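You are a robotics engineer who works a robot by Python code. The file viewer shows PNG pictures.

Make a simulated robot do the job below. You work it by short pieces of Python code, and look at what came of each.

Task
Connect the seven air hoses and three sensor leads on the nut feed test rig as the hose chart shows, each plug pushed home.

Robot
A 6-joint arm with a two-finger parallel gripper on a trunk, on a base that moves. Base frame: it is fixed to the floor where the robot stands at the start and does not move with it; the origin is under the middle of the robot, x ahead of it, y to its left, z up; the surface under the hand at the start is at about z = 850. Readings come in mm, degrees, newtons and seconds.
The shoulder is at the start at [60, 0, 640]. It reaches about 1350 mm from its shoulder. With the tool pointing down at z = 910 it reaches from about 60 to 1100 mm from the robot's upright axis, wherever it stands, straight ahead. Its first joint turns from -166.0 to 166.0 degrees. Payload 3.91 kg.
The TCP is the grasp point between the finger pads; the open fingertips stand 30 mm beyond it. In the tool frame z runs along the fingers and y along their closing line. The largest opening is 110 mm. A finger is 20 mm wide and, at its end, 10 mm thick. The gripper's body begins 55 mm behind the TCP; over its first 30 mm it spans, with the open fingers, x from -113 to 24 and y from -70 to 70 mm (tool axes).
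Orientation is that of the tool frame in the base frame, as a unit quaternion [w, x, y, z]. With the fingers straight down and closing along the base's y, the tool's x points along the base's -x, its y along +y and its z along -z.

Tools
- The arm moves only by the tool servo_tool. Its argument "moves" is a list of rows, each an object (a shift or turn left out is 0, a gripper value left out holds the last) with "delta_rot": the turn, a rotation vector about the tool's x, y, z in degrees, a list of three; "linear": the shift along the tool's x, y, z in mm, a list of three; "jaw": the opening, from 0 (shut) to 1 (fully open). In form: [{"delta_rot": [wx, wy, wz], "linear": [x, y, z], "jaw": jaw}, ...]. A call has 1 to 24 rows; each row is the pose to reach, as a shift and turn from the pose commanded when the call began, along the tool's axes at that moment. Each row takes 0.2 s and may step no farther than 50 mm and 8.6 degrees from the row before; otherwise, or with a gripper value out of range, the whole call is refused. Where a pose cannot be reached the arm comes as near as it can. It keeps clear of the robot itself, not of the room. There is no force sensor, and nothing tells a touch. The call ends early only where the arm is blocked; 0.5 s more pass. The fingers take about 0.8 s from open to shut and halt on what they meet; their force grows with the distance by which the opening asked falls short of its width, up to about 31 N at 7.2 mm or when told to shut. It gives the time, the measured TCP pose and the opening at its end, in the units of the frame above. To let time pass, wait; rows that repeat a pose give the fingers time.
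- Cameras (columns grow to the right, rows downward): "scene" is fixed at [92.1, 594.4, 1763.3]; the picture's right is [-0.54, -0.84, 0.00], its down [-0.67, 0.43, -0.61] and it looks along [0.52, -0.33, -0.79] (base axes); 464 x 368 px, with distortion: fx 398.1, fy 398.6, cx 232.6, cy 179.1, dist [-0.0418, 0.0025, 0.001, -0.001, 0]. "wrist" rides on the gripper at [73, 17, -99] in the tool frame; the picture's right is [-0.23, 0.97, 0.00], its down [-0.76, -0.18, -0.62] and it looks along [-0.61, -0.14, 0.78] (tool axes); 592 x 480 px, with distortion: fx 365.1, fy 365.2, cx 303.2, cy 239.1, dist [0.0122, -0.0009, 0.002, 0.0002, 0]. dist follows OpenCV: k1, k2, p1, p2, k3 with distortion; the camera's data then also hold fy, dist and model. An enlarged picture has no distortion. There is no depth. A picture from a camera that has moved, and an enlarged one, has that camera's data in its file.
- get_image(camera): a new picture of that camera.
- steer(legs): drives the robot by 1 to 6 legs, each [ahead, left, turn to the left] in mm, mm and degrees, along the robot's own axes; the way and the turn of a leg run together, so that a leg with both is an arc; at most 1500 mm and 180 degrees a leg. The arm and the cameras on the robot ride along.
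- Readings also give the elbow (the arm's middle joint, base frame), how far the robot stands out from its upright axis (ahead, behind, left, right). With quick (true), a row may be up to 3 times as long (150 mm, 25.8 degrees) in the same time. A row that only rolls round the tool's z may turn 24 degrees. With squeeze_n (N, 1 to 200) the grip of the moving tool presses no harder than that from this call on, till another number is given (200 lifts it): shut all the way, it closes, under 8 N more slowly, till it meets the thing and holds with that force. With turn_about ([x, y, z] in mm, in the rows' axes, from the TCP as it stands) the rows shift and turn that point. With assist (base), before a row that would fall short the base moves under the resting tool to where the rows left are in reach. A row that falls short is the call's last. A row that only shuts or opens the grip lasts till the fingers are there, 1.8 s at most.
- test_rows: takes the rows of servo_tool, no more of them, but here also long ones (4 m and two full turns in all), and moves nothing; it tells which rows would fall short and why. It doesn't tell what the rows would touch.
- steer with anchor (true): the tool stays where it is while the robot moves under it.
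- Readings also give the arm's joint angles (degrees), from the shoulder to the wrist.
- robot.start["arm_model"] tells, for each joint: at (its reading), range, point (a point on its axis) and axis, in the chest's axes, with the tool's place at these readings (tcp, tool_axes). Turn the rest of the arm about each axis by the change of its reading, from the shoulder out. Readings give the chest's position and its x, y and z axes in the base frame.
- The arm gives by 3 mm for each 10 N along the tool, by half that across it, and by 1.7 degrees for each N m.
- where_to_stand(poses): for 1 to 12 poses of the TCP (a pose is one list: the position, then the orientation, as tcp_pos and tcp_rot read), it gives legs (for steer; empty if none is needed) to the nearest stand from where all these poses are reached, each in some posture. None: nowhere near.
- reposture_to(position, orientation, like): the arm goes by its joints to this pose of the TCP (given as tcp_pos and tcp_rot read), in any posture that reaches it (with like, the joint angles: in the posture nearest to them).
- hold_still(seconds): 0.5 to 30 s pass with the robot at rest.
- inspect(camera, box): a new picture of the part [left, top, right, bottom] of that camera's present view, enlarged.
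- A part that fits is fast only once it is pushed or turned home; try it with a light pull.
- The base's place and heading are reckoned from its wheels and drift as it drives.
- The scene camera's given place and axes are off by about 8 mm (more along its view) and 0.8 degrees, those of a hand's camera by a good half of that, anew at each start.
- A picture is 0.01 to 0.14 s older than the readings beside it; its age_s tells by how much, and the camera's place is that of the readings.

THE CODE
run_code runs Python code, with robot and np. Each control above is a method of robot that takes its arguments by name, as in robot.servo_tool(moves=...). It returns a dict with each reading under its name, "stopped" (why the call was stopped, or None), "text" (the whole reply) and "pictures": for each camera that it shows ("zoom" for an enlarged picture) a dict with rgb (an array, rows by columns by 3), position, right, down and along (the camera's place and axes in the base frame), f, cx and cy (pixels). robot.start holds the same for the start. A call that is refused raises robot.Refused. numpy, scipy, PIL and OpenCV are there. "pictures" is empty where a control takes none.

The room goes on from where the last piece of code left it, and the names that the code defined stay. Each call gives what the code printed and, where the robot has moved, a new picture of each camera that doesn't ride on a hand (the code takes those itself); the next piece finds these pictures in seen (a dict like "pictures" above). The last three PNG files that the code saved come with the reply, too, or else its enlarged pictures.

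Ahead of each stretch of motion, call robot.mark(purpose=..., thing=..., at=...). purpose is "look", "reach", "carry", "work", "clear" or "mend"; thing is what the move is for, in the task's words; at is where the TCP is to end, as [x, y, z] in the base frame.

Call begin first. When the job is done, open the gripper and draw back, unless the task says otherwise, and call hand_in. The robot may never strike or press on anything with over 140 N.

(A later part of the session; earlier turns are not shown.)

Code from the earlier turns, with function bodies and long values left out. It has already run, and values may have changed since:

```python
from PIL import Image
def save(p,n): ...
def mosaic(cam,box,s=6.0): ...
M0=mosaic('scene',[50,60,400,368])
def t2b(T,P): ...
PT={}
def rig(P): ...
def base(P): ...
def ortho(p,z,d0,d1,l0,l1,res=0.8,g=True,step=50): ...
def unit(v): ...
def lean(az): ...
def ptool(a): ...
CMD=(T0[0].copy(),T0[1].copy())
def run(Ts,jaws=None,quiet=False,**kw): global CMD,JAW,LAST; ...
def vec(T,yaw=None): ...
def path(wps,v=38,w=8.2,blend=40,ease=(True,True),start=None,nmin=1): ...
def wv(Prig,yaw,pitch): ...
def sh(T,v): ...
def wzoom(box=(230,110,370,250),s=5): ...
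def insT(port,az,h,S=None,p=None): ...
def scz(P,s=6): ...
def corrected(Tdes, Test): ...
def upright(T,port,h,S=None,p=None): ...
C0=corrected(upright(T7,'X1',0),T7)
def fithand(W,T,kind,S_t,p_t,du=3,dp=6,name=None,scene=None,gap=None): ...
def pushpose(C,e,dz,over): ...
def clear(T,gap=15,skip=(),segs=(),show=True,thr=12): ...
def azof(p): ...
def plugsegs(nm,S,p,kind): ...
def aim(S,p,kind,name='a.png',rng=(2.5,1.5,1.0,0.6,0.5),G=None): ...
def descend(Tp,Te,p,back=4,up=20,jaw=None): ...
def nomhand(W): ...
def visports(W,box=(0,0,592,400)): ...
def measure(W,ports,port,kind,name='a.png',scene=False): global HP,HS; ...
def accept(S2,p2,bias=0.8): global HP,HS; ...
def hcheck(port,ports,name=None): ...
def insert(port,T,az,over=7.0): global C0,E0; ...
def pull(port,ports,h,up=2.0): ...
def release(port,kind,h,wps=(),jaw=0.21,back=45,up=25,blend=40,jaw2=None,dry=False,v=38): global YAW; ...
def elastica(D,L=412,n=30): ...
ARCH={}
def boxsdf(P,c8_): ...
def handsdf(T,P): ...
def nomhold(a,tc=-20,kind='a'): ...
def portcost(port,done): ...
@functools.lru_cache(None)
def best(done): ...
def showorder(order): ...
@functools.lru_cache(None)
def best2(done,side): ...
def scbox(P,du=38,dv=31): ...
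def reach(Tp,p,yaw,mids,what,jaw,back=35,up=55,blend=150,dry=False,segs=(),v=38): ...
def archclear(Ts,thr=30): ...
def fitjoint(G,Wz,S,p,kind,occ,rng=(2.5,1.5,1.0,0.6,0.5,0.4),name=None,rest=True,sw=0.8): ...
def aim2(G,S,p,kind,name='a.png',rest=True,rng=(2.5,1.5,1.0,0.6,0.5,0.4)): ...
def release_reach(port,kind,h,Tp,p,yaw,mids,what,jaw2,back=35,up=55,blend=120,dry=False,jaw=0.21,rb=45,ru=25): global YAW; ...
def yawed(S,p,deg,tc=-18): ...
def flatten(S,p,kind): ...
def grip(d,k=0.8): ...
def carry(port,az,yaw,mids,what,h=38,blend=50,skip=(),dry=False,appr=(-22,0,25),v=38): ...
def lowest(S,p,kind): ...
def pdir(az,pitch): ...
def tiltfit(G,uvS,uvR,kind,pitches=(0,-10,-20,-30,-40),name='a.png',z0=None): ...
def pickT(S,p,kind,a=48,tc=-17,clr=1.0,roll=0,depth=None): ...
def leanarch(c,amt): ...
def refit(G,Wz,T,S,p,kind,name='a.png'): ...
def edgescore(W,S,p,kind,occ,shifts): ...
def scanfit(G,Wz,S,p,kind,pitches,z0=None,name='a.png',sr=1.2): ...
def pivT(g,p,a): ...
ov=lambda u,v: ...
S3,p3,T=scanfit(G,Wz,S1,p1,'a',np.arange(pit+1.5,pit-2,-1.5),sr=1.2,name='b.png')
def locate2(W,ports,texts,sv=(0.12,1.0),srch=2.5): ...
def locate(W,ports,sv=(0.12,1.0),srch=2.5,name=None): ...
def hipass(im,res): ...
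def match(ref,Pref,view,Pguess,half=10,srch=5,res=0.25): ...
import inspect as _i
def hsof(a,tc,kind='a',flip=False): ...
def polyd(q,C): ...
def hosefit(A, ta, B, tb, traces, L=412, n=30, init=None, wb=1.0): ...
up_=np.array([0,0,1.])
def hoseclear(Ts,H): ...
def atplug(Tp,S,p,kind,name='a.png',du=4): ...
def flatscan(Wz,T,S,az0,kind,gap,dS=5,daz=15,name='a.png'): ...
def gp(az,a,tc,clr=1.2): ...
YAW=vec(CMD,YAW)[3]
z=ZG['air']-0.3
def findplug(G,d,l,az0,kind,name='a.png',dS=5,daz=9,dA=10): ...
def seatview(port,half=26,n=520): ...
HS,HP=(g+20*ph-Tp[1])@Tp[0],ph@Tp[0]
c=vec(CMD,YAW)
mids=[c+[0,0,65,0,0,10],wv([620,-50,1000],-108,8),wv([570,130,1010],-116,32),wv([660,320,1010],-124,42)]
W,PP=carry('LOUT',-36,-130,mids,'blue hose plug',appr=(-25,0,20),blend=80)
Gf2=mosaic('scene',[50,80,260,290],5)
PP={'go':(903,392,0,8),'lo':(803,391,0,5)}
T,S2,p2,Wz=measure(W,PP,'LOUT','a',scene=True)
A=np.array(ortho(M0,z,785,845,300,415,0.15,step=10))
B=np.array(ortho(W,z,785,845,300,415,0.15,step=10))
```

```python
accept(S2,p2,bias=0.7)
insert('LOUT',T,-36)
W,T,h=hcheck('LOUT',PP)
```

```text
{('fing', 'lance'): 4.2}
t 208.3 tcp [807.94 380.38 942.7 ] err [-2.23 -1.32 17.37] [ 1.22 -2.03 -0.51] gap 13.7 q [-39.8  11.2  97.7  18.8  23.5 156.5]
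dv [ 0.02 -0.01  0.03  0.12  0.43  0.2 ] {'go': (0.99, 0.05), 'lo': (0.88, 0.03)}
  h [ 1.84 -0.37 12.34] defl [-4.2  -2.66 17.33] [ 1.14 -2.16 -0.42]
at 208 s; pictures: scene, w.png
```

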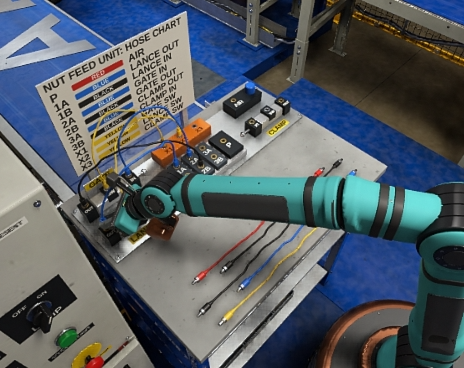

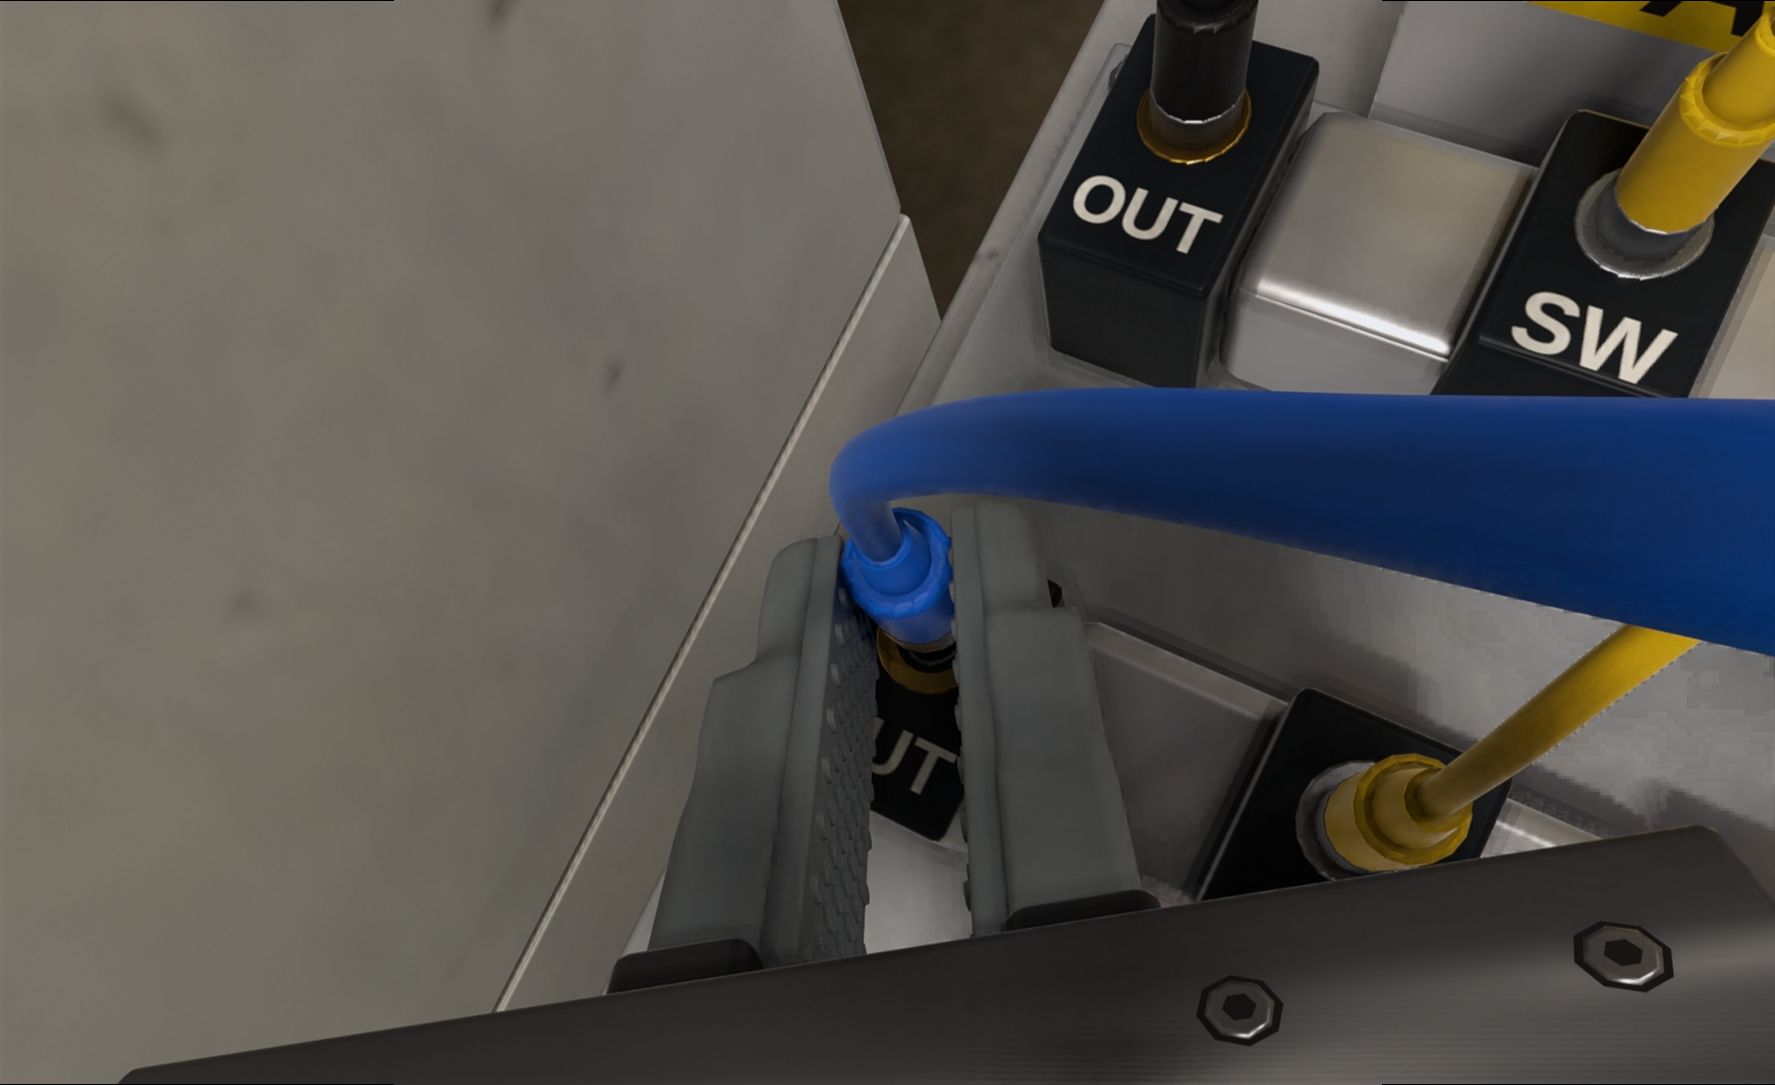

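```python
print('tip',rig(t2b(T,HS+12*HP)-PT['LOUT']))
G=scz(PT['LOUT']+[0,0,10]); save(G,'b.png')
robot.mark(purpose='mend',thing='blue plug that stopped on the rim of LANCE OUT',at=[float(x) for x in C0[1]+[0,0,16]])
C=sh(C0,base([-1.5,0.2,17])); run([sh(C0,[0,0,8]),C])
W=mosaic('wrist',[0,0,592,360],3); PP={'go':(903,392,0,8),'lo':(803,388,0,4.5),'gs':(904,320,6,7)}
T,S2,p2,Wz=measure(W,PP,'LOUT','a',scene=True)
```

```text
tip [ 2.29 -0.04  0.35]
t 210.0 tcp [806.53 380.52 951.9 ] err [-0.6  -0.27  2.57] [-0.11 -0.03 -0.38] gap 13.7 q [-40.   11.   96.3  15.7  27.  159.6]
dv [-0.04 -0.    0.1  -0.05 -0.54 -0.51] {'go': (0.99, 0.03), 'lo': (0.99, 0.14), 'gs': (0.99, 0.1)}
off [-2.69 -1.68  1.02] [-0.17 -0.29 -0.35] nominal a 43.5 [-9.6  -0.02 38.64]
grid a 41.2 u -0.05 y 0.3 score 2.35 (alt a 45.0: 2.31) -> a 41.9 S [-9.75  0.18 38.06] side -0.0
tip rel port: nominal [-0.72 -0.97  7.13] fit [-1.31 -1.64  7.42] tilt [-1.08 -0.65]
at 210 s; pictures: scene, b.png, a.png
```

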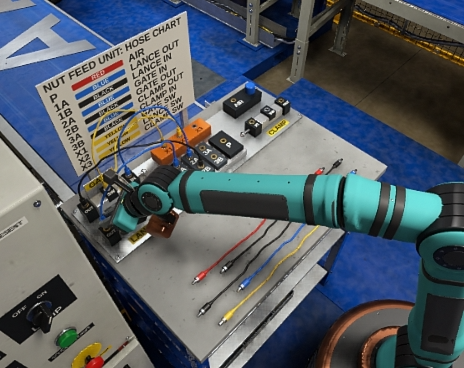

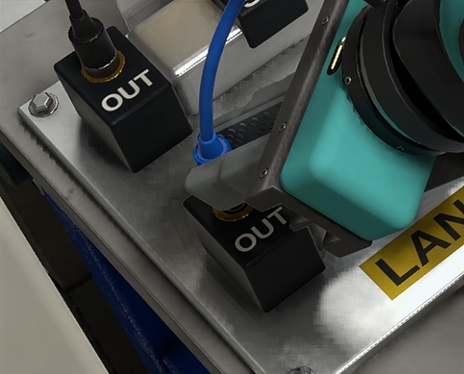

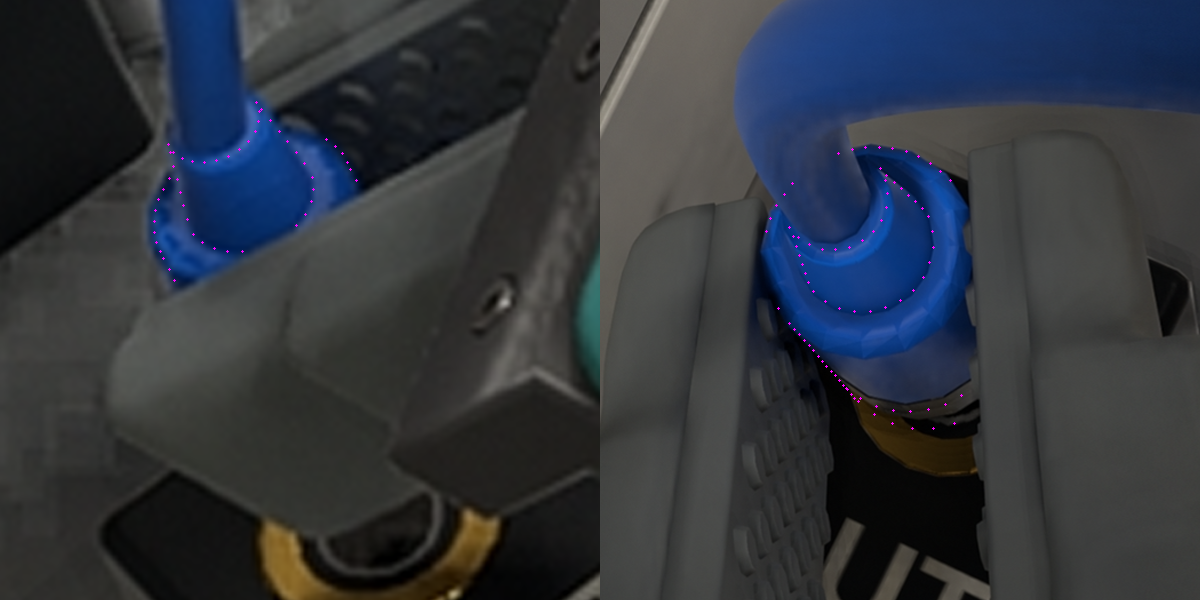

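```python
S2,p2=fithand(Wz,T,'a',HS+[0.3,0,0.3],ptool(45.4),du=1.5,dp=0.75,name='a.png',scene=scz(t2b(T,HS)))
print('tip',rig(t2b(T,S2+12*p2)-PT['LOUT']),'tilt',np.degrees(rig(T[0]@p2))[:2], 'rear',S2-26*p2, 'old rear',HS-26*HP)
S3,p3=fithand(Wz,T,'a',HS+[0.3,0,0.3],ptool(45.4),du=1.5,dp=0.75,name='b.png')
print('tip',rig(t2b(T,S3+12*p3)-PT['LOUT']))
```

```text
Traceback (most recent call last):
  File "code151", line 1, in <module>
    S2,p2=fithand(Wz,T,'a',HS+[0.3,0,0.3],ptool(45.4),du=1.5,dp=0.75,name='a.png',scene=scz(t2b(T,HS)))
          ~~~~~~~^^^^^^^^^^^^^^^^^^^^^^^^^^^^^^^^^^^^^^^^^^^^^^^^^^^^^^^^^^^^^^^^^^^^^^^^^^^^^^^^^^^^^^
  File "code39", line 34, in fithand
    alt=[r for r in res if abs(r[1]-da)>2.5][0]
        ~~~~~~~~~~~~~~~~~~~~~~~~~~~~~~~~~~~~^^^
IndexError: list index out of range
at 210 s; pictures: a.png
```

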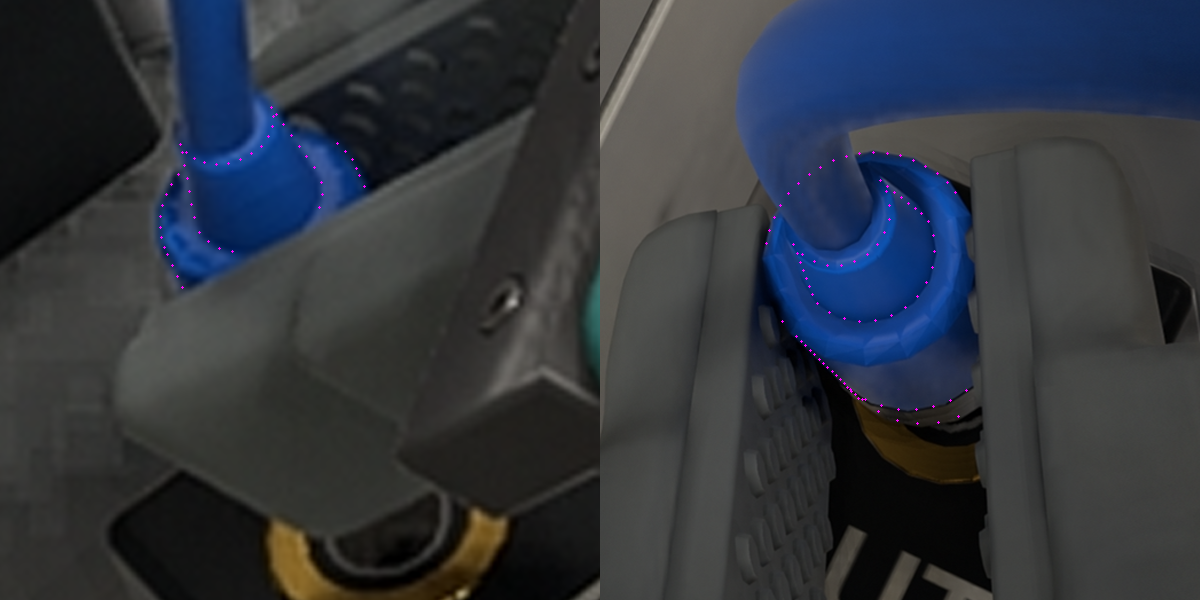

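```python
src=_i.getsource(fithand).replace("alt=[r for r in res if abs(r[1]-da)>2.5][0]","alt=([r for r in res if abs(r[1]-da)>2.5]+[res[-1]])[0]"); exec(src)
S2,p2=fithand(Wz,T,'a',HS+[0.3,0,0.3],ptool(45.4),du=1.5,dp=1.5,name='a.png',scene=scz(t2b(T,HS)))
print('tip',rig(t2b(T,S2+12*p2)-PT['LOUT']),'tilt',np.degrees(rig(T[0]@p2))[:2], 'rear',S2-26*p2, 'old rear',HS-26*HP)
S3,p3=fithand(Wz,T,'a',HS+[0.3,0,0.3],ptool(45.4),du=1.5,dp=1.5,name=None)
print('tip',rig(t2b(T,S3+12*p3)-PT['LOUT']))
A=np.array(ortho(M0,PT['LOUT'][2],795,840,370,415,0.08,step=5)); B=np.array(ortho(W,PT['LOUT'][2],795,840,370,415,0.08,step=5)); Image.fromarray(np.hstack([A,np.clip(255*(B/255.)**0.6,0,255).astype('uint8')])).save('b.png'); print(rig(PT['LOUT']))
```

```text
grid a 43.9 u 0.45 y 0.3 score 2.32 (alt a 46.9: 1.91) -> a 44.1 S [-9.08  0.12 38.83] side -0.1
tip [-0.14 -0.71  7.39] tilt [0.7  0.73] rear [ 9.59  0.16 20.73] old rear [ 9.27 -0.02 20.75]
grid a 43.9 u 0.45 y 0.3 score 2.32 (alt a 46.9: 1.91) -> a 44.2 S [-9.07  0.14 38.84] side -0.1
tip [-0.1  -0.7   7.39]
[822.77 392.82 897.8 ]
at 210 s; pictures: a.png, b.png
```

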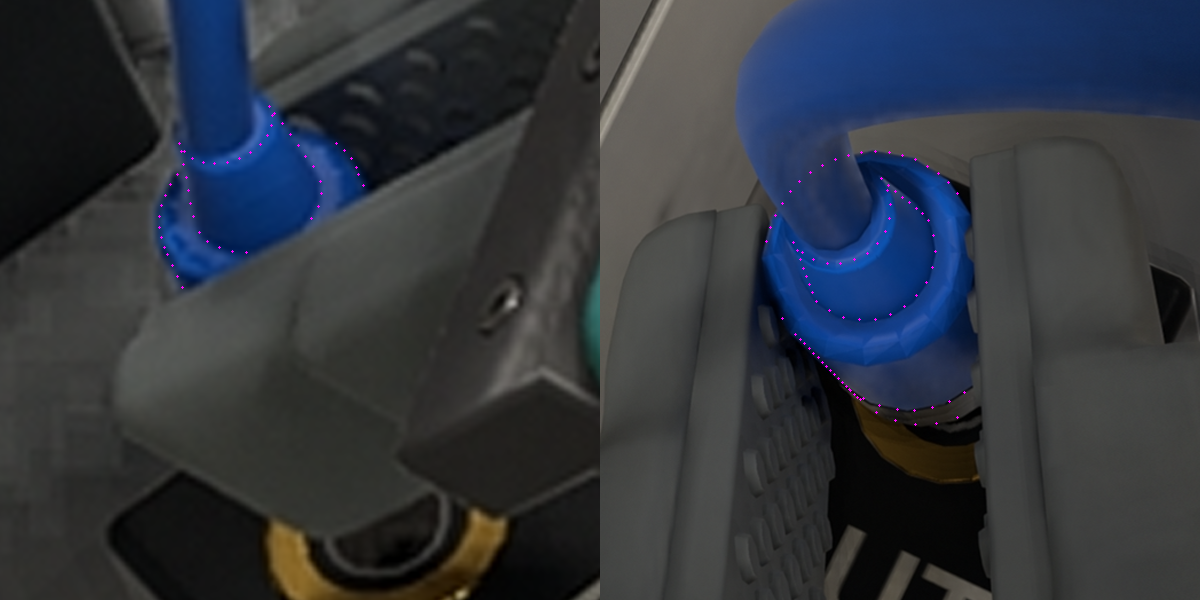

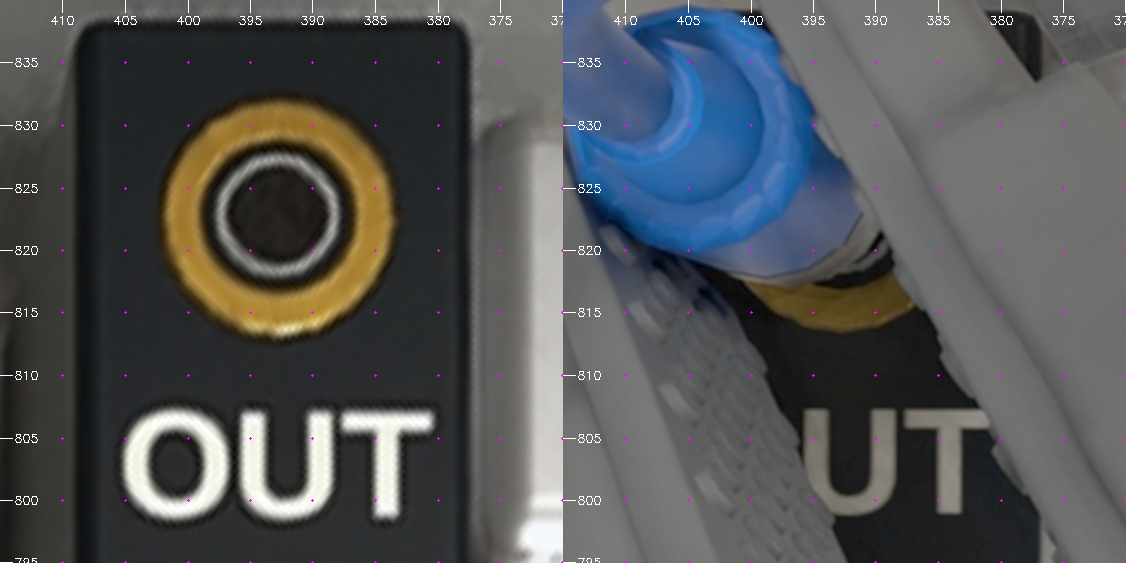

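```python
accept(S2,p2,bias=0.6)
Th=upright(T,'LOUT',0); C0=corrected(Th,T); E0=lean(-36)
robot.mark(purpose='work',thing='push plug home in LOUT',at=[float(x) for x in Th[1]])
run([sh(C0,[0,0,16]),sh(C0,[0,0,13.8])])
W,T,h=hcheck('LOUT',PP); print('tip',rig(t2b(T,HS+12*HP)-PT['LOUT']))
```

```text
t 211.7 tcp [808.98 380.85 944.9 ] err [ 0.83 -1.39  0.55] [-0.16 -0.18 -0.5 ] gap 13.7 q [-40.1  11.6  95.7  14.2  28.4 160.9]
dv [ 0.01 -0.05  0.07  0.89  0.46  0.39] {'go': (0.99, 0.0), 'lo': (0.98, 0.06), 'gs': (0.99, 0.08)}
  h [ 1.23 -0.11 12.9 ] defl [-1.44 -1.8   0.13] [-0.21 -0.28 -0.28]
tip [ 1.23 -0.12  0.9 ]
at 212 s; pictures: scene, w.png
```

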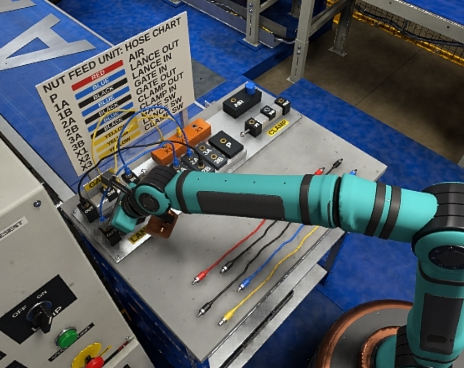

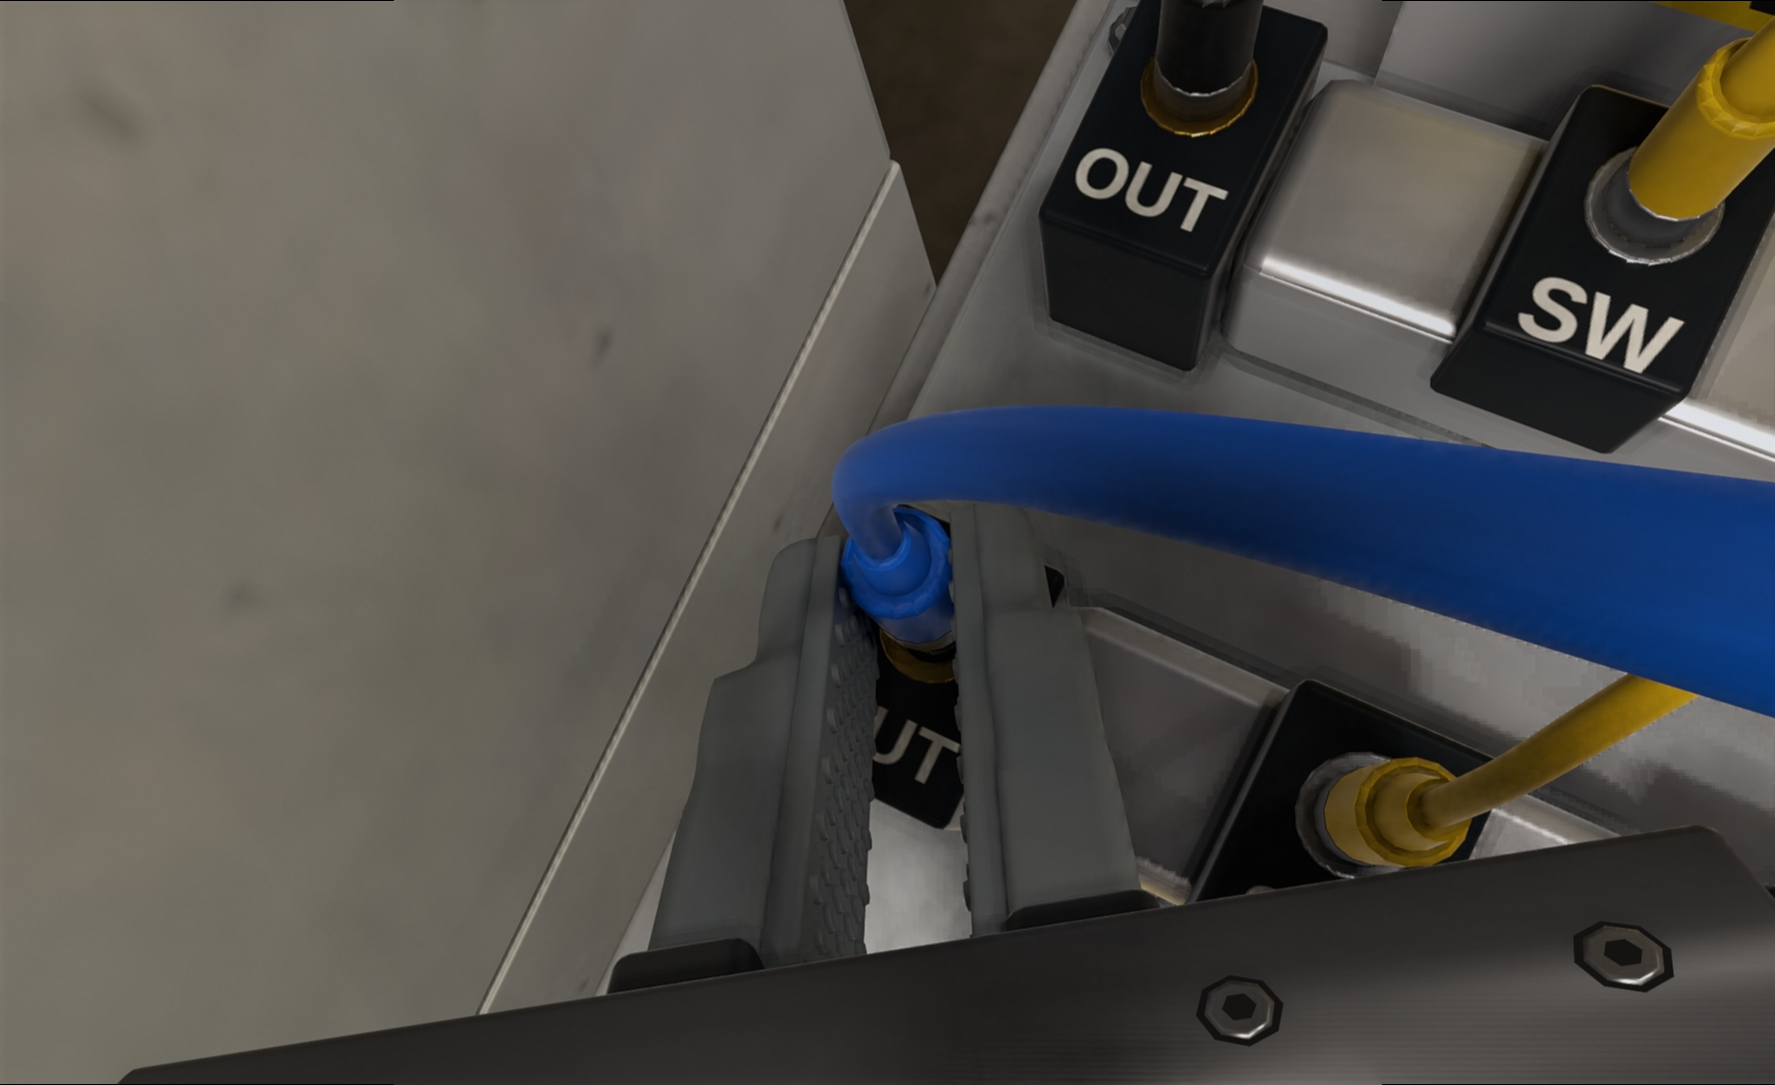

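```python
Th=upright(T,'LOUT',0); C0=corrected(Th,T); C0=sh(C0,base([-0.2,0,0]))
run([sh(C0,[0,0,13.2]),sh(C0,[0,0,11]),sh(C0,[0,0,8])])
W,T,h=hcheck('LOUT',PP); print('tip',rig(t2b(T,HS+12*HP)-PT['LOUT']))
```

```text
t 212.9 tcp [808.01 381.5  941.5 ] err [ 1.3  -0.83  2.06] [-0.06 -0.3  -0.43] gap 13.7 q [-40.1  11.6  96.2  14.3  27.8 160.8]
dv [-0.04 -0.01  0.06 -0.17 -0.59  0.61] {'go': (0.99, 0.04), 'lo': (0.97, 0.07), 'gs': (0.99, 0.08)}
  h [0.14 0.01 9.62] defl [-1.21 -1.78  1.69] [-0.2  -0.46 -0.32]
tip [ 0.18  0.01 -2.38]
at 213 s; pictures: scene, w.png
```

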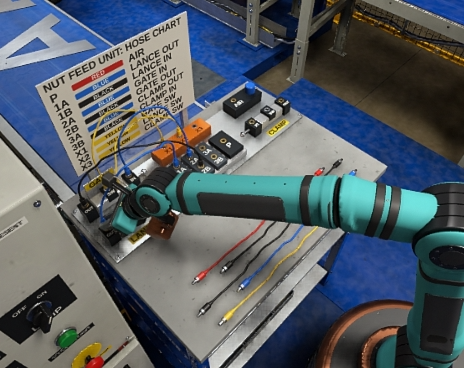

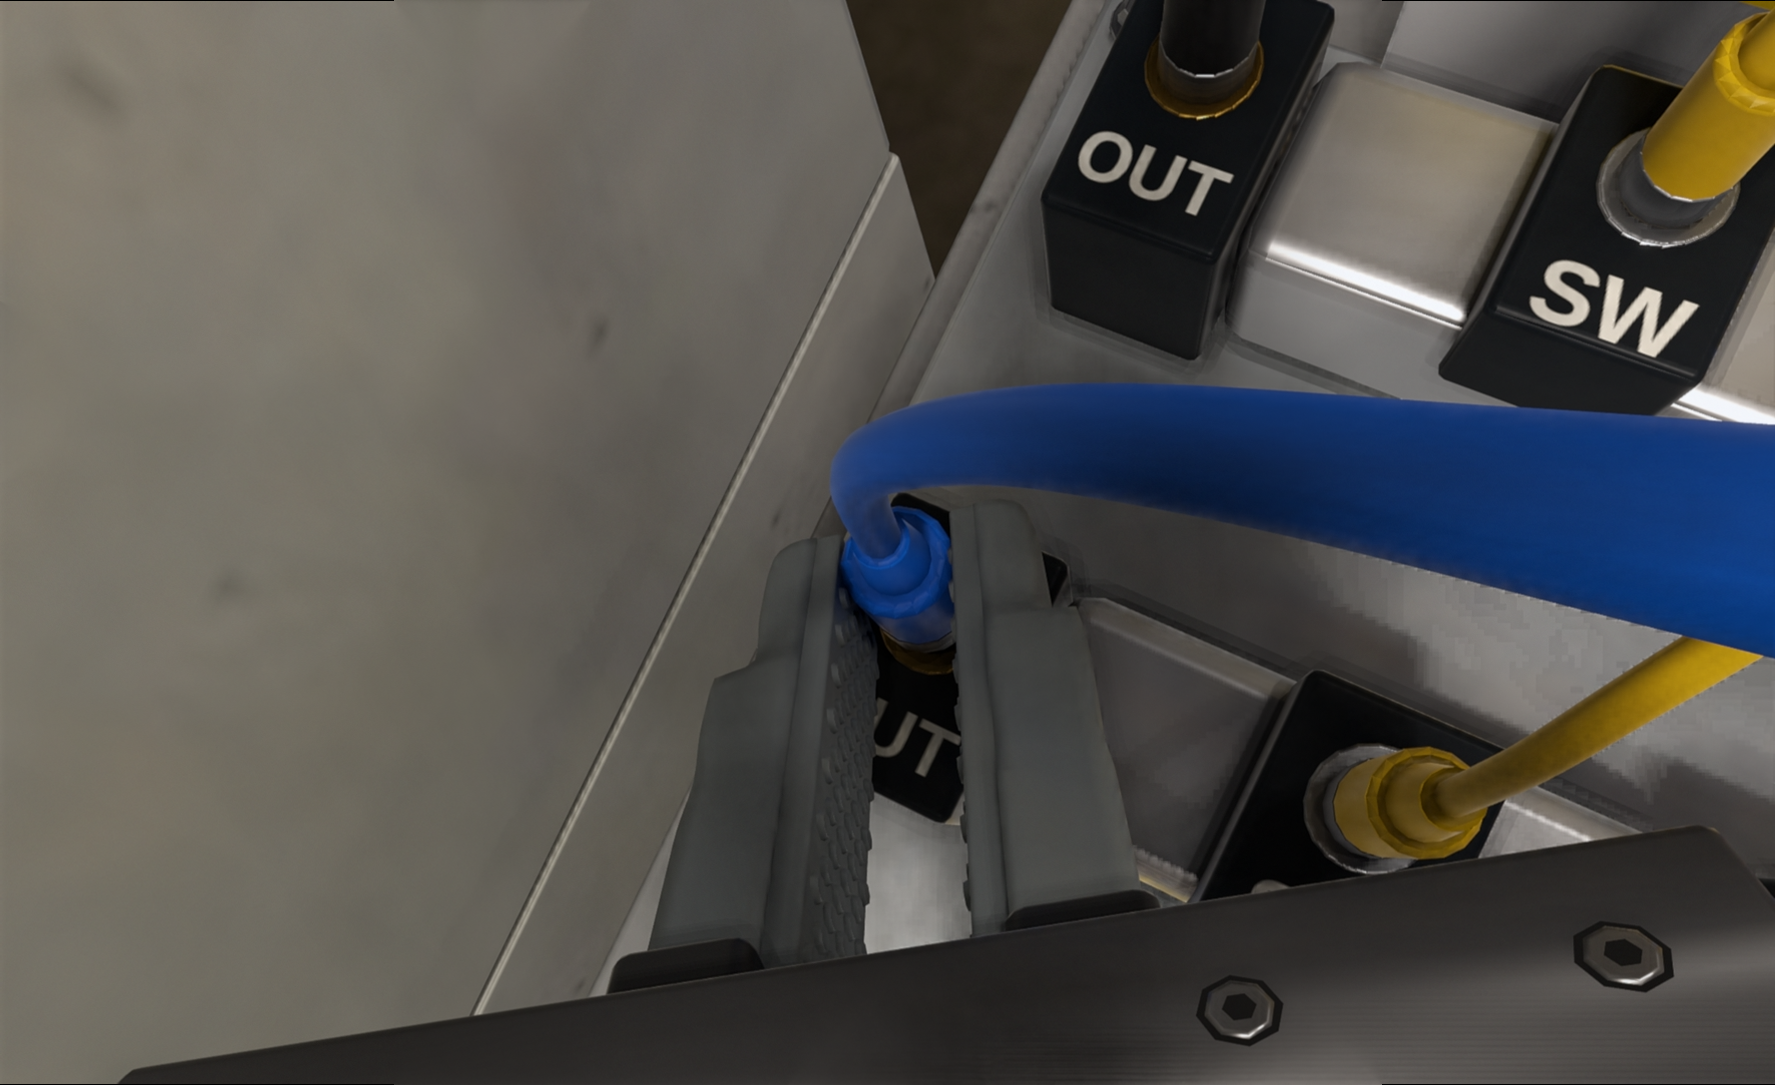

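```python
run([sh(C0,[0,0,5]),sh(C0,[0,0,1.5]),pushpose(C0,E0,0,2.8),pushpose(C0,E0,0,7),pushpose(C0,E0,0,7)])
W,T,h=hcheck('LOUT',PP)
```

```text
t 213.9 tcp [806.58 381.96 932.1 ] err [-1.66 -1.49  7.66] [ 0.11 -0.63 -0.4 ] gap 13.7 q [-40.2  11.8  97.1  14.9  26.4 160.2]
dv [ 0.02  0.    0.04 -0.11  0.73  0.05] {'go': (0.99, 0.06), 'lo': (0.94, 0.05), 'gs': (0.99, 0.08)}
  h [-0.02 -0.09  1.  ] defl [-3.04 -3.12  7.95] [ 0.02 -0.7  -0.33]
at 214 s; pictures: scene, w.png
```

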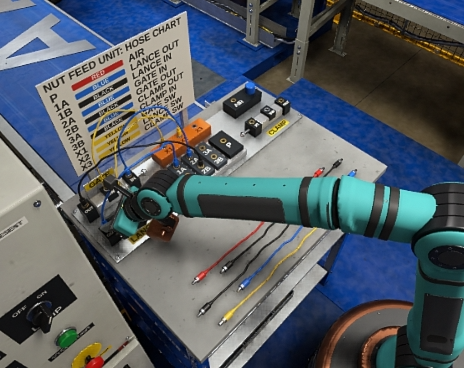

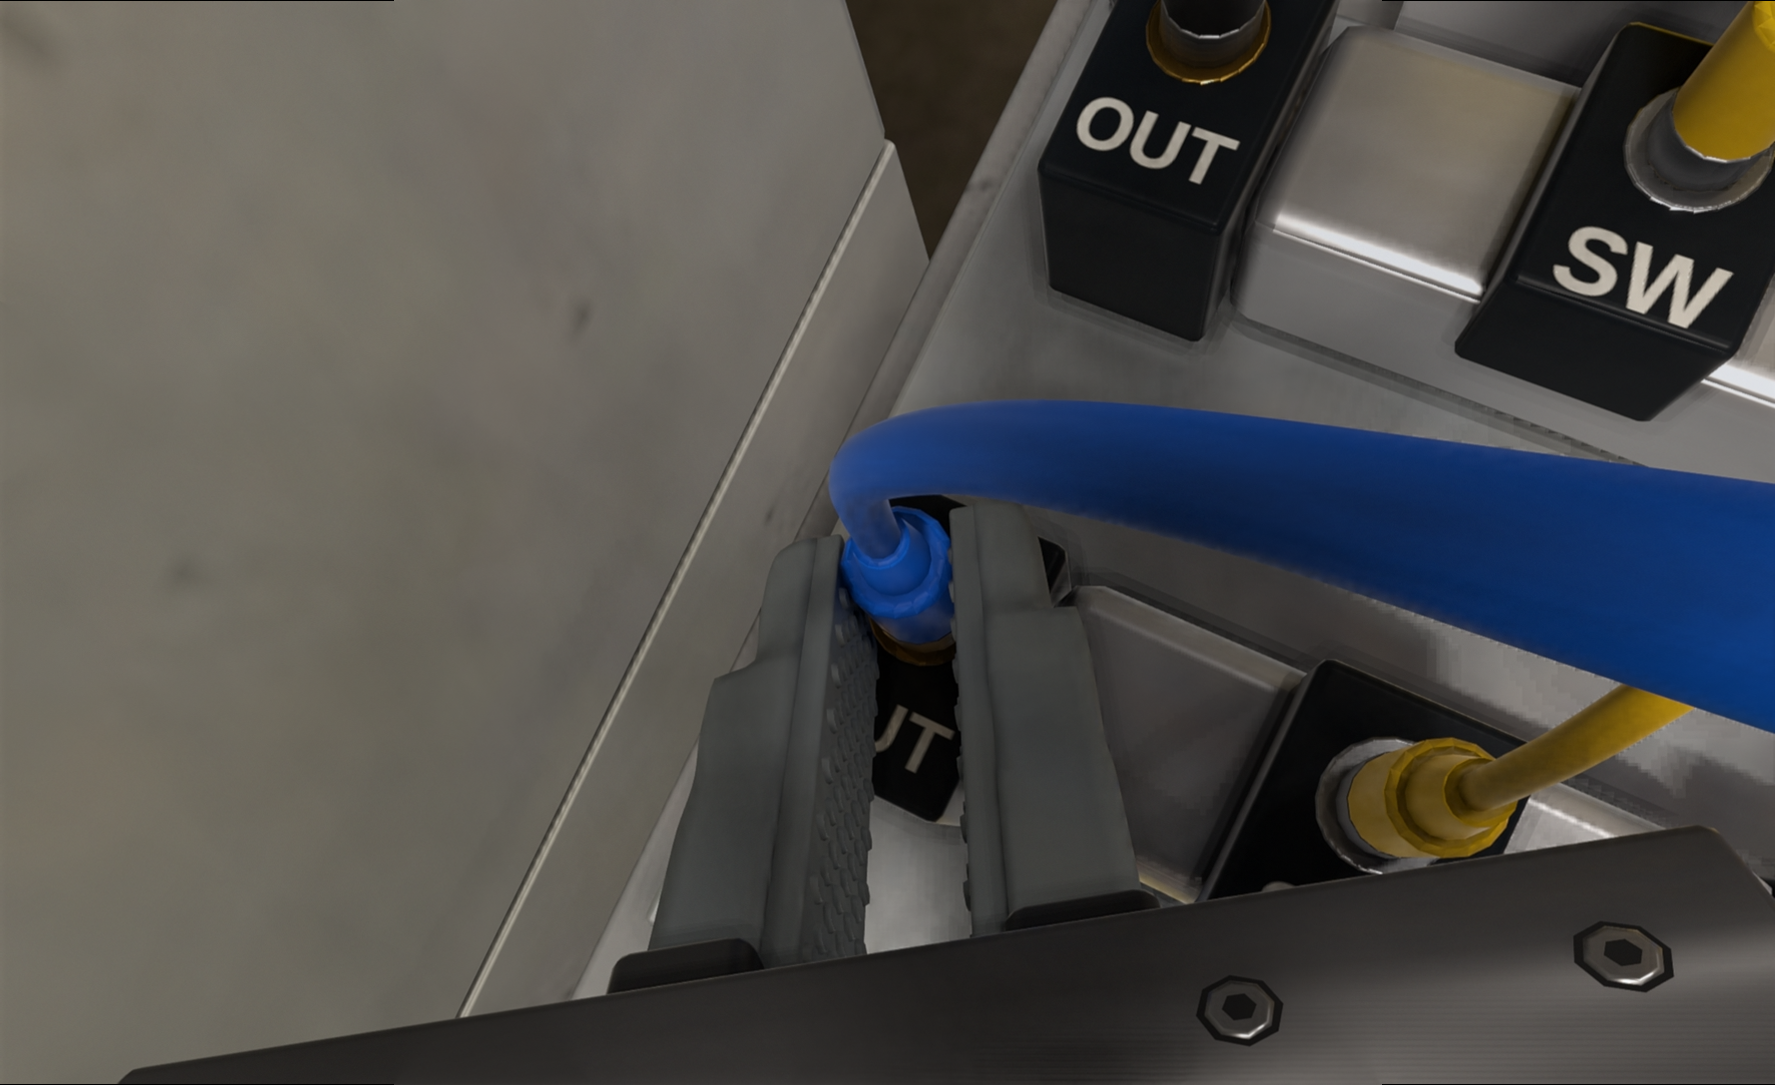

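```python
W,T,h2=pull('LOUT',PP,h[2])
G=mosaic('scene',[280,140,380,220],6); o=ortho(G,855,440,620,-280,-60,0.22,step=20); (o if hasattr(o,'save') else Image.fromarray(o)).save('b.png')
S1,p1=findplug(G,566,-170,-90,'a')
Gf2=mosaic('scene',[50,80,260,290],5); save(Gf2,'w.png')
```

```text
t 214.6 tcp [806.96 382.27 932.5 ] err [ 0.69  0.26 -1.93] [-0.35  0.06 -0.54] gap 13.7 q [-40.2  11.8  96.8  14.2  27.3 160.8]
dv [ 0.02  0.01  0.06 -0.45  0.24 -0.01] {'go': (0.99, 0.07), 'lo': (0.94, 0.1), 'gs': (0.99, 0.07)}
  h [ 0.1  -0.02  0.39] defl [-0.58 -1.33 -2.36] [-0.47 -0.06 -0.33]
plug (score 1.69) [ 564.74 -172.3   857.05] az -88.8
at 215 s; pictures: scene, b.png, a.png, w.png
```

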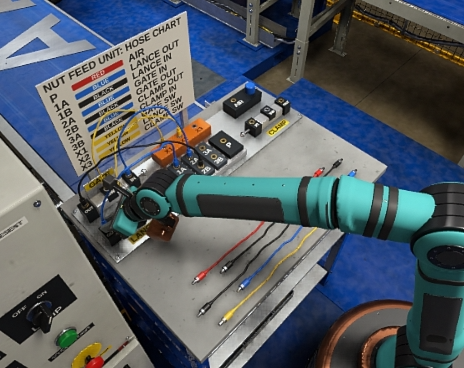

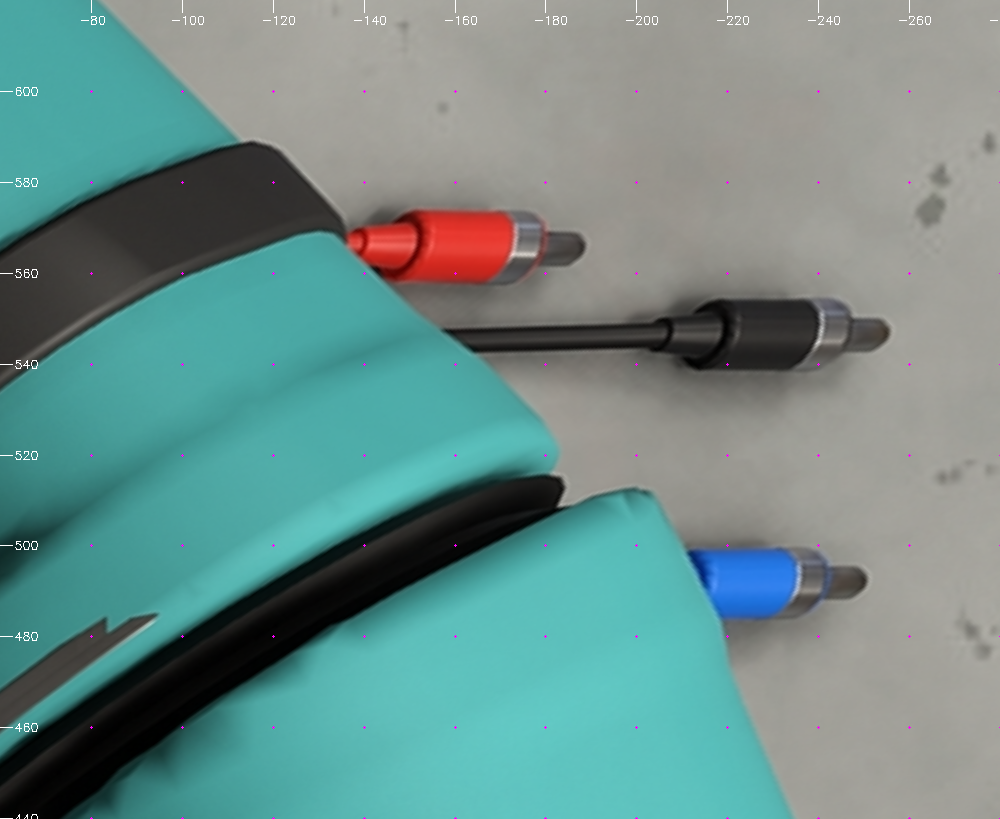

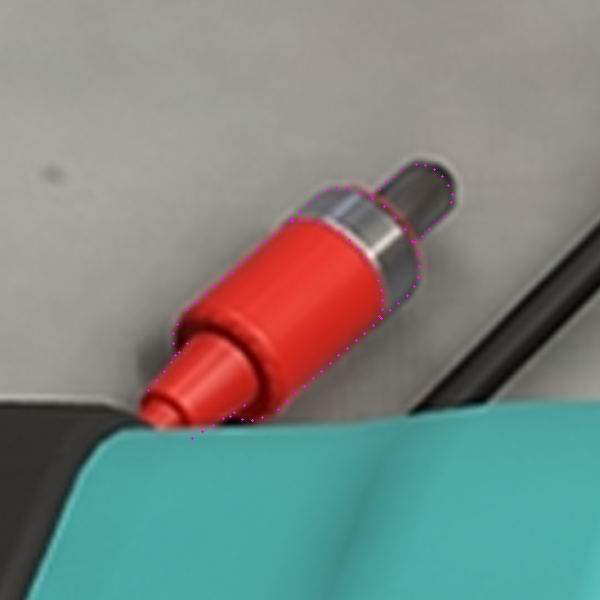

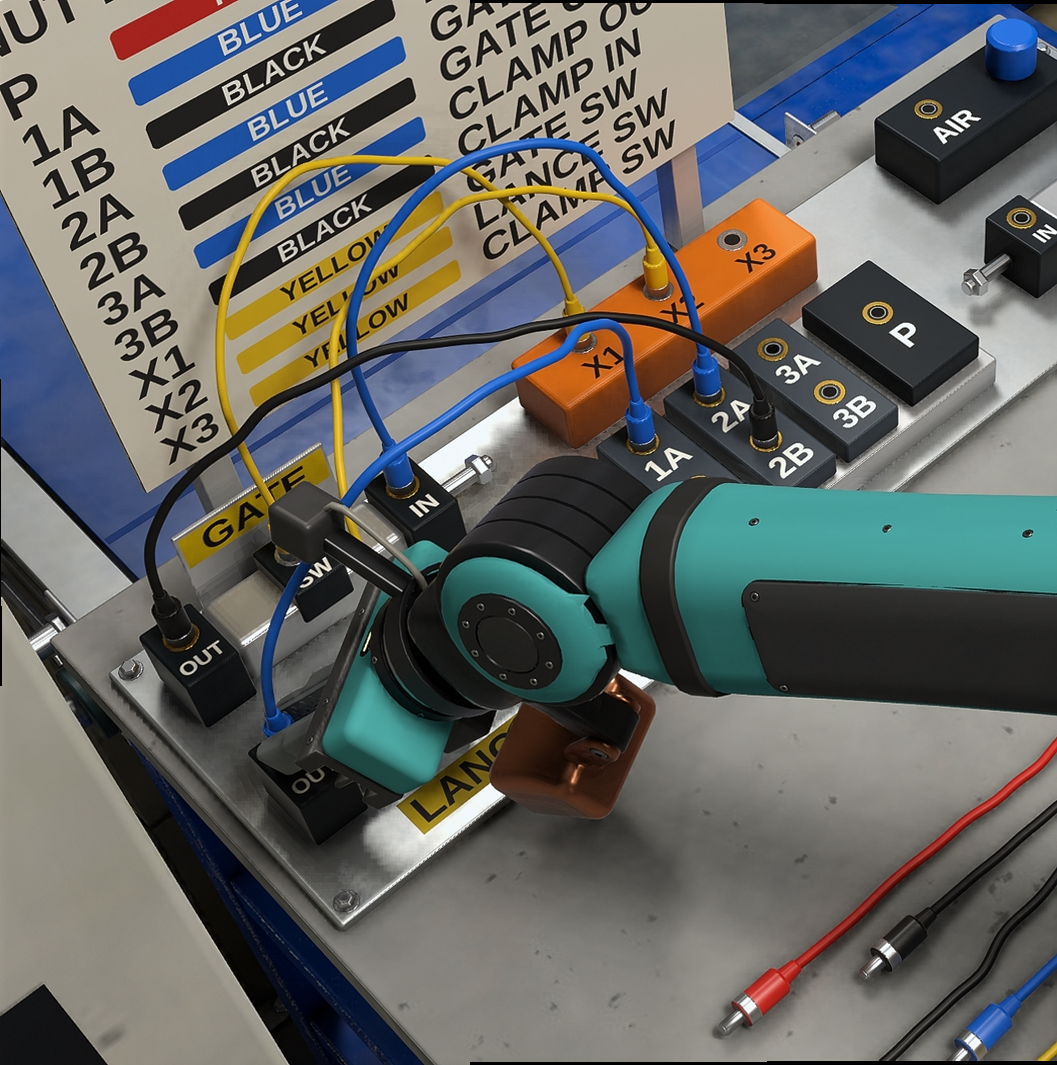

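```python
AG,TC=48,-20; Tp=pickT(S1,p1,'a',a=AG,tc=TC)
mids=[wv([700,290,1025],-120,30),wv([590,10,1000],-90,-22)]
ARCH['1A']=hosefit(PT['1A']+[0,0,36],up_,PT['LOUT']+[0,0,36],up_,[(Gf2,[(632,360),(612,325),(580,330),(545,362),(480,395),(420,435),(375,468),(345,500),(290,590),(270,650)])]); print(rig(ARCH['1A']).round()[::3].tolist())
release_reach('LOUT','a',h2[2],Tp,p1,-76,mids,'',0.166,back=25,up=50,dry=True)
hs,hp=hsof(AG,TC)
for az in (-55,-65,-75,-85): print(az,end=' '); clear(insT('AIR',az,-1,hs,hp),14,thr=20)
def tract(Ts,hs,hp,F):
    F=np.array(F[:2],float)
    for T_ in Ts:
        S=rig(t2b(T_,hs)); th=np.arcsin(np.clip(-(T_[0]@hp)[2],0,1))/(np.pi/2); Lk=np.sqrt(478**2-(S[2]-857)**2)-90*th**1.5
        v=F-S[:2]
        if np.linalg.norm(v)>Lk: F=S[:2]+unit(v)*Lk
    return F.round(),round(np.degrees(np.arctan2(v[1],-v[0])))
for mid in ([[700,-200,1000],[850,-230,1010]],[[660,-280,990],[850,-270,1010]],[[640,-330,990],[850,-290,1010]]):
    c=vec(Tp,-76); tq=vec(insT('AIR',-70,22,hs,hp),-96); Ts,V=path([c+[0,0,65,0,0,10],wv(mid[0],-82,-5),wv(mid[1],-92,30),tq+[0,0,35,0,0,0],tq],start=c,blend=80,v=15); print(mid,tract(Ts,hs,hp,[575,320]))
```

```text
cost 39.7
[[851.0, 137.0, 934.0], [847.0, 139.0, 975.0], [839.0, 152.0, 1012.0], [825.0, 179.0, 1039.0], [813.0, 216.0, 1053.0], [811.0, 256.0, 1060.0], [814.0, 297.0, 1055.0], [818.0, 334.0, 1038.0], [820.0, 363.0, 1009.0], [822.0, 384.0, 974.0], [823.0, 393.0, 934.0]]
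18 rows {} joint margin [124.  79.  29. 116.  26.  12.] min|J5| 29.0 max step [2. 2. 4. 7. 8. 4.]
arches {}
[[ 799.  377.  948. -130.   -0.   45.]
 [ 734.  321. 1009. -124.   -0.   36.]
 [ 676.  228. 1019. -113.   -0.   19.]
 [ 635.  125. 1010. -102.    0.   -1.]
 [ 597.   22.  995.  -91.    0.  -20.]
 [ 574.  -76.  949.  -81.    0.  -40.]]
-55 {('copper', 'clamp'): 3.4, ('fing', 'AIRb'): 5.1, ('fing', 'knob'): 6.6}
-65 {('fing', 'AIRb'): 5.1, ('fing', 'knob'): 6.3, ('copper', 'AIRb'): 14.7, ('copper', 'knob'): 17.1, ('body', 'knob'): 19.2}
-75 {('fing', 'AIRb'): 5.1, ('fing', 'knob'): 7.7, ('copper', 'AIRb'): 13.4, ('copper', 'knob'): 13.8, ('body', 'knob'): 18.7}
-85 {('fing', 'AIRb'): 5.1, ('fing', 'knob'): 9.7, ('copper', 'knob'): 16.5, ('copper', 'AIRb'): 16.7, ('body', 'knob'): 20.0}
[[700, -200, 1000], [850, -230, 1010]] (array([661.,  85.]), 44)
[[660, -280, 990], [850, -270, 1010]] (array([637.,  57.]), 38)
[[640, -330, 990], [850, -290, 1010]] (array([622.,  38.]), 35)
at 215 s; pictures: none, as the robot has not moved
```

```python
for a,tc in ((54,-21),(52,-21)):
    hs,hp=hsof(a,tc)
    for az in (5,-5,-35,-45,-55,-65,-75): print(a,az,end=' '); clear(insT('AIR',az,-1,hs,hp),21,thr=20)
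G3=mosaic('scene',[210,75,310,150],6); save(G3,'a.png')
```

```text
54 5 {('copper', 'clamp'): 3.1, ('copper', 'csw'): 6.3, ('fing', 'AIRb'): 7.7}
54 -5 {('copper', 'csw'): 0.8, ('copper', 'clamp'): 3.1, ('fing', 'AIRb'): 7.7}
54 -35 {('copper', 'clamp'): 3.1, ('fing', 'AIRb'): 7.7, ('fing', 'knob'): 11.9, ('copper', 'csw'): 13.1}
54 -45 {('copper', 'clamp'): 3.1, ('fing', 'AIRb'): 7.7, ('fing', 'knob'): 10.2}
54 -55 {('fing', 'AIRb'): 7.7, ('fing', 'knob'): 9.6, ('copper', 'clamp'): 13.1}
54 -65 {('fing', 'AIRb'): 7.7, ('fing', 'knob'): 10.3, ('copper', 'knob'): 16.6}
54 -75 {('fing', 'AIRb'): 7.7, ('fing', 'knob'): 13.3, ('copper', 'knob'): 13.5}
52 5 {('copper', 'clamp'): -1.8, ('copper', 'csw'): 3.4, ('fing', 'AIRb'): 7.2}
52 -5 {('copper', 'csw'): -2.9, ('copper', 'clamp'): -1.8, ('fing', 'AIRb'): 7.2}
52 -35 {('copper', 'clamp'): -1.8, ('fing', 'AIRb'): 7.2, ('copper', 'csw'): 10.7, ('fing', 'knob'): 10.9}
52 -45 {('copper', 'clamp'): -1.8, ('fing', 'AIRb'): 7.2, ('fing', 'knob'): 9.0}
52 -55 {('fing', 'AIRb'): 7.2, ('fing', 'knob'): 8.4, ('copper', 'clamp'): 10.2}
52 -65 {('fing', 'AIRb'): 7.2, ('fing', 'knob'): 9.0, ('copper', 'knob'): 16.9}
52 -75 {('fing', 'AIRb'): 7.2, ('fing', 'knob'): 11.5, ('copper', 'knob'): 13.8}
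at 215 s; pictures: a.png
```

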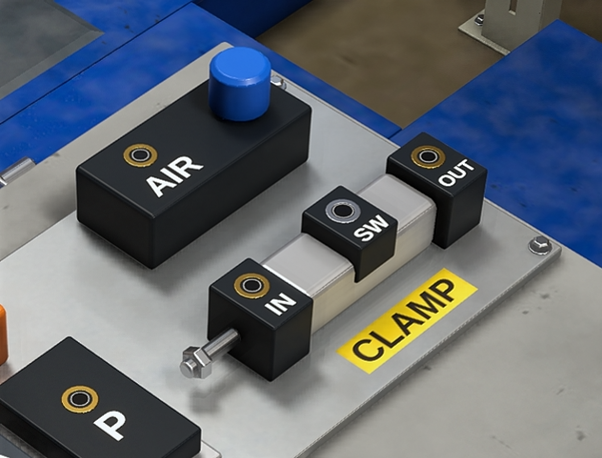

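```python
AG,TC=53,-20.5; Tp=pickT(S1,p1,'a',a=AG,tc=TC)
release_reach('LOUT','a',h2[2],Tp,p1,-76,mids,'right plug of the red hose (for AIR)',0.166,back=25,up=45)
Te,S1,p1,Wz=aim2(G,S1,p1,'a',rest=True)
Image.fromarray(np.hstack([seatview(k) for k in ('LOUT','1A','GOUT')])).save('b.png')
o=ortho(Wz,852.8,530,580,-185,-125,0.07,step=5); (o if hasattr(o,'save') else Image.fromarray(o)).save('w.png')
```

```text
18 rows {} joint margin [124.  80.  28. 111.  25.  12.] min|J5| 29.0 max step [2. 2. 4. 8. 8. 4.]
arches {}
t 220.6 tcp [ 564.12 -106.84  922.7 ] err [-3.47  2.04  1.51] [ 0.02 -0.27 -0.6 ] gap 18.7 q [-21.8  -4.9 119.6 -52.7  82.3 115.8]
plug [ 564.81 -172.24  857.17] az -88.8 pitch 0.3 cam shift [-1.65 -0.2   0.24] off [-4.44  0.89  1.63]
at 221 s; pictures: scene, a.png, b.png, w.png
```

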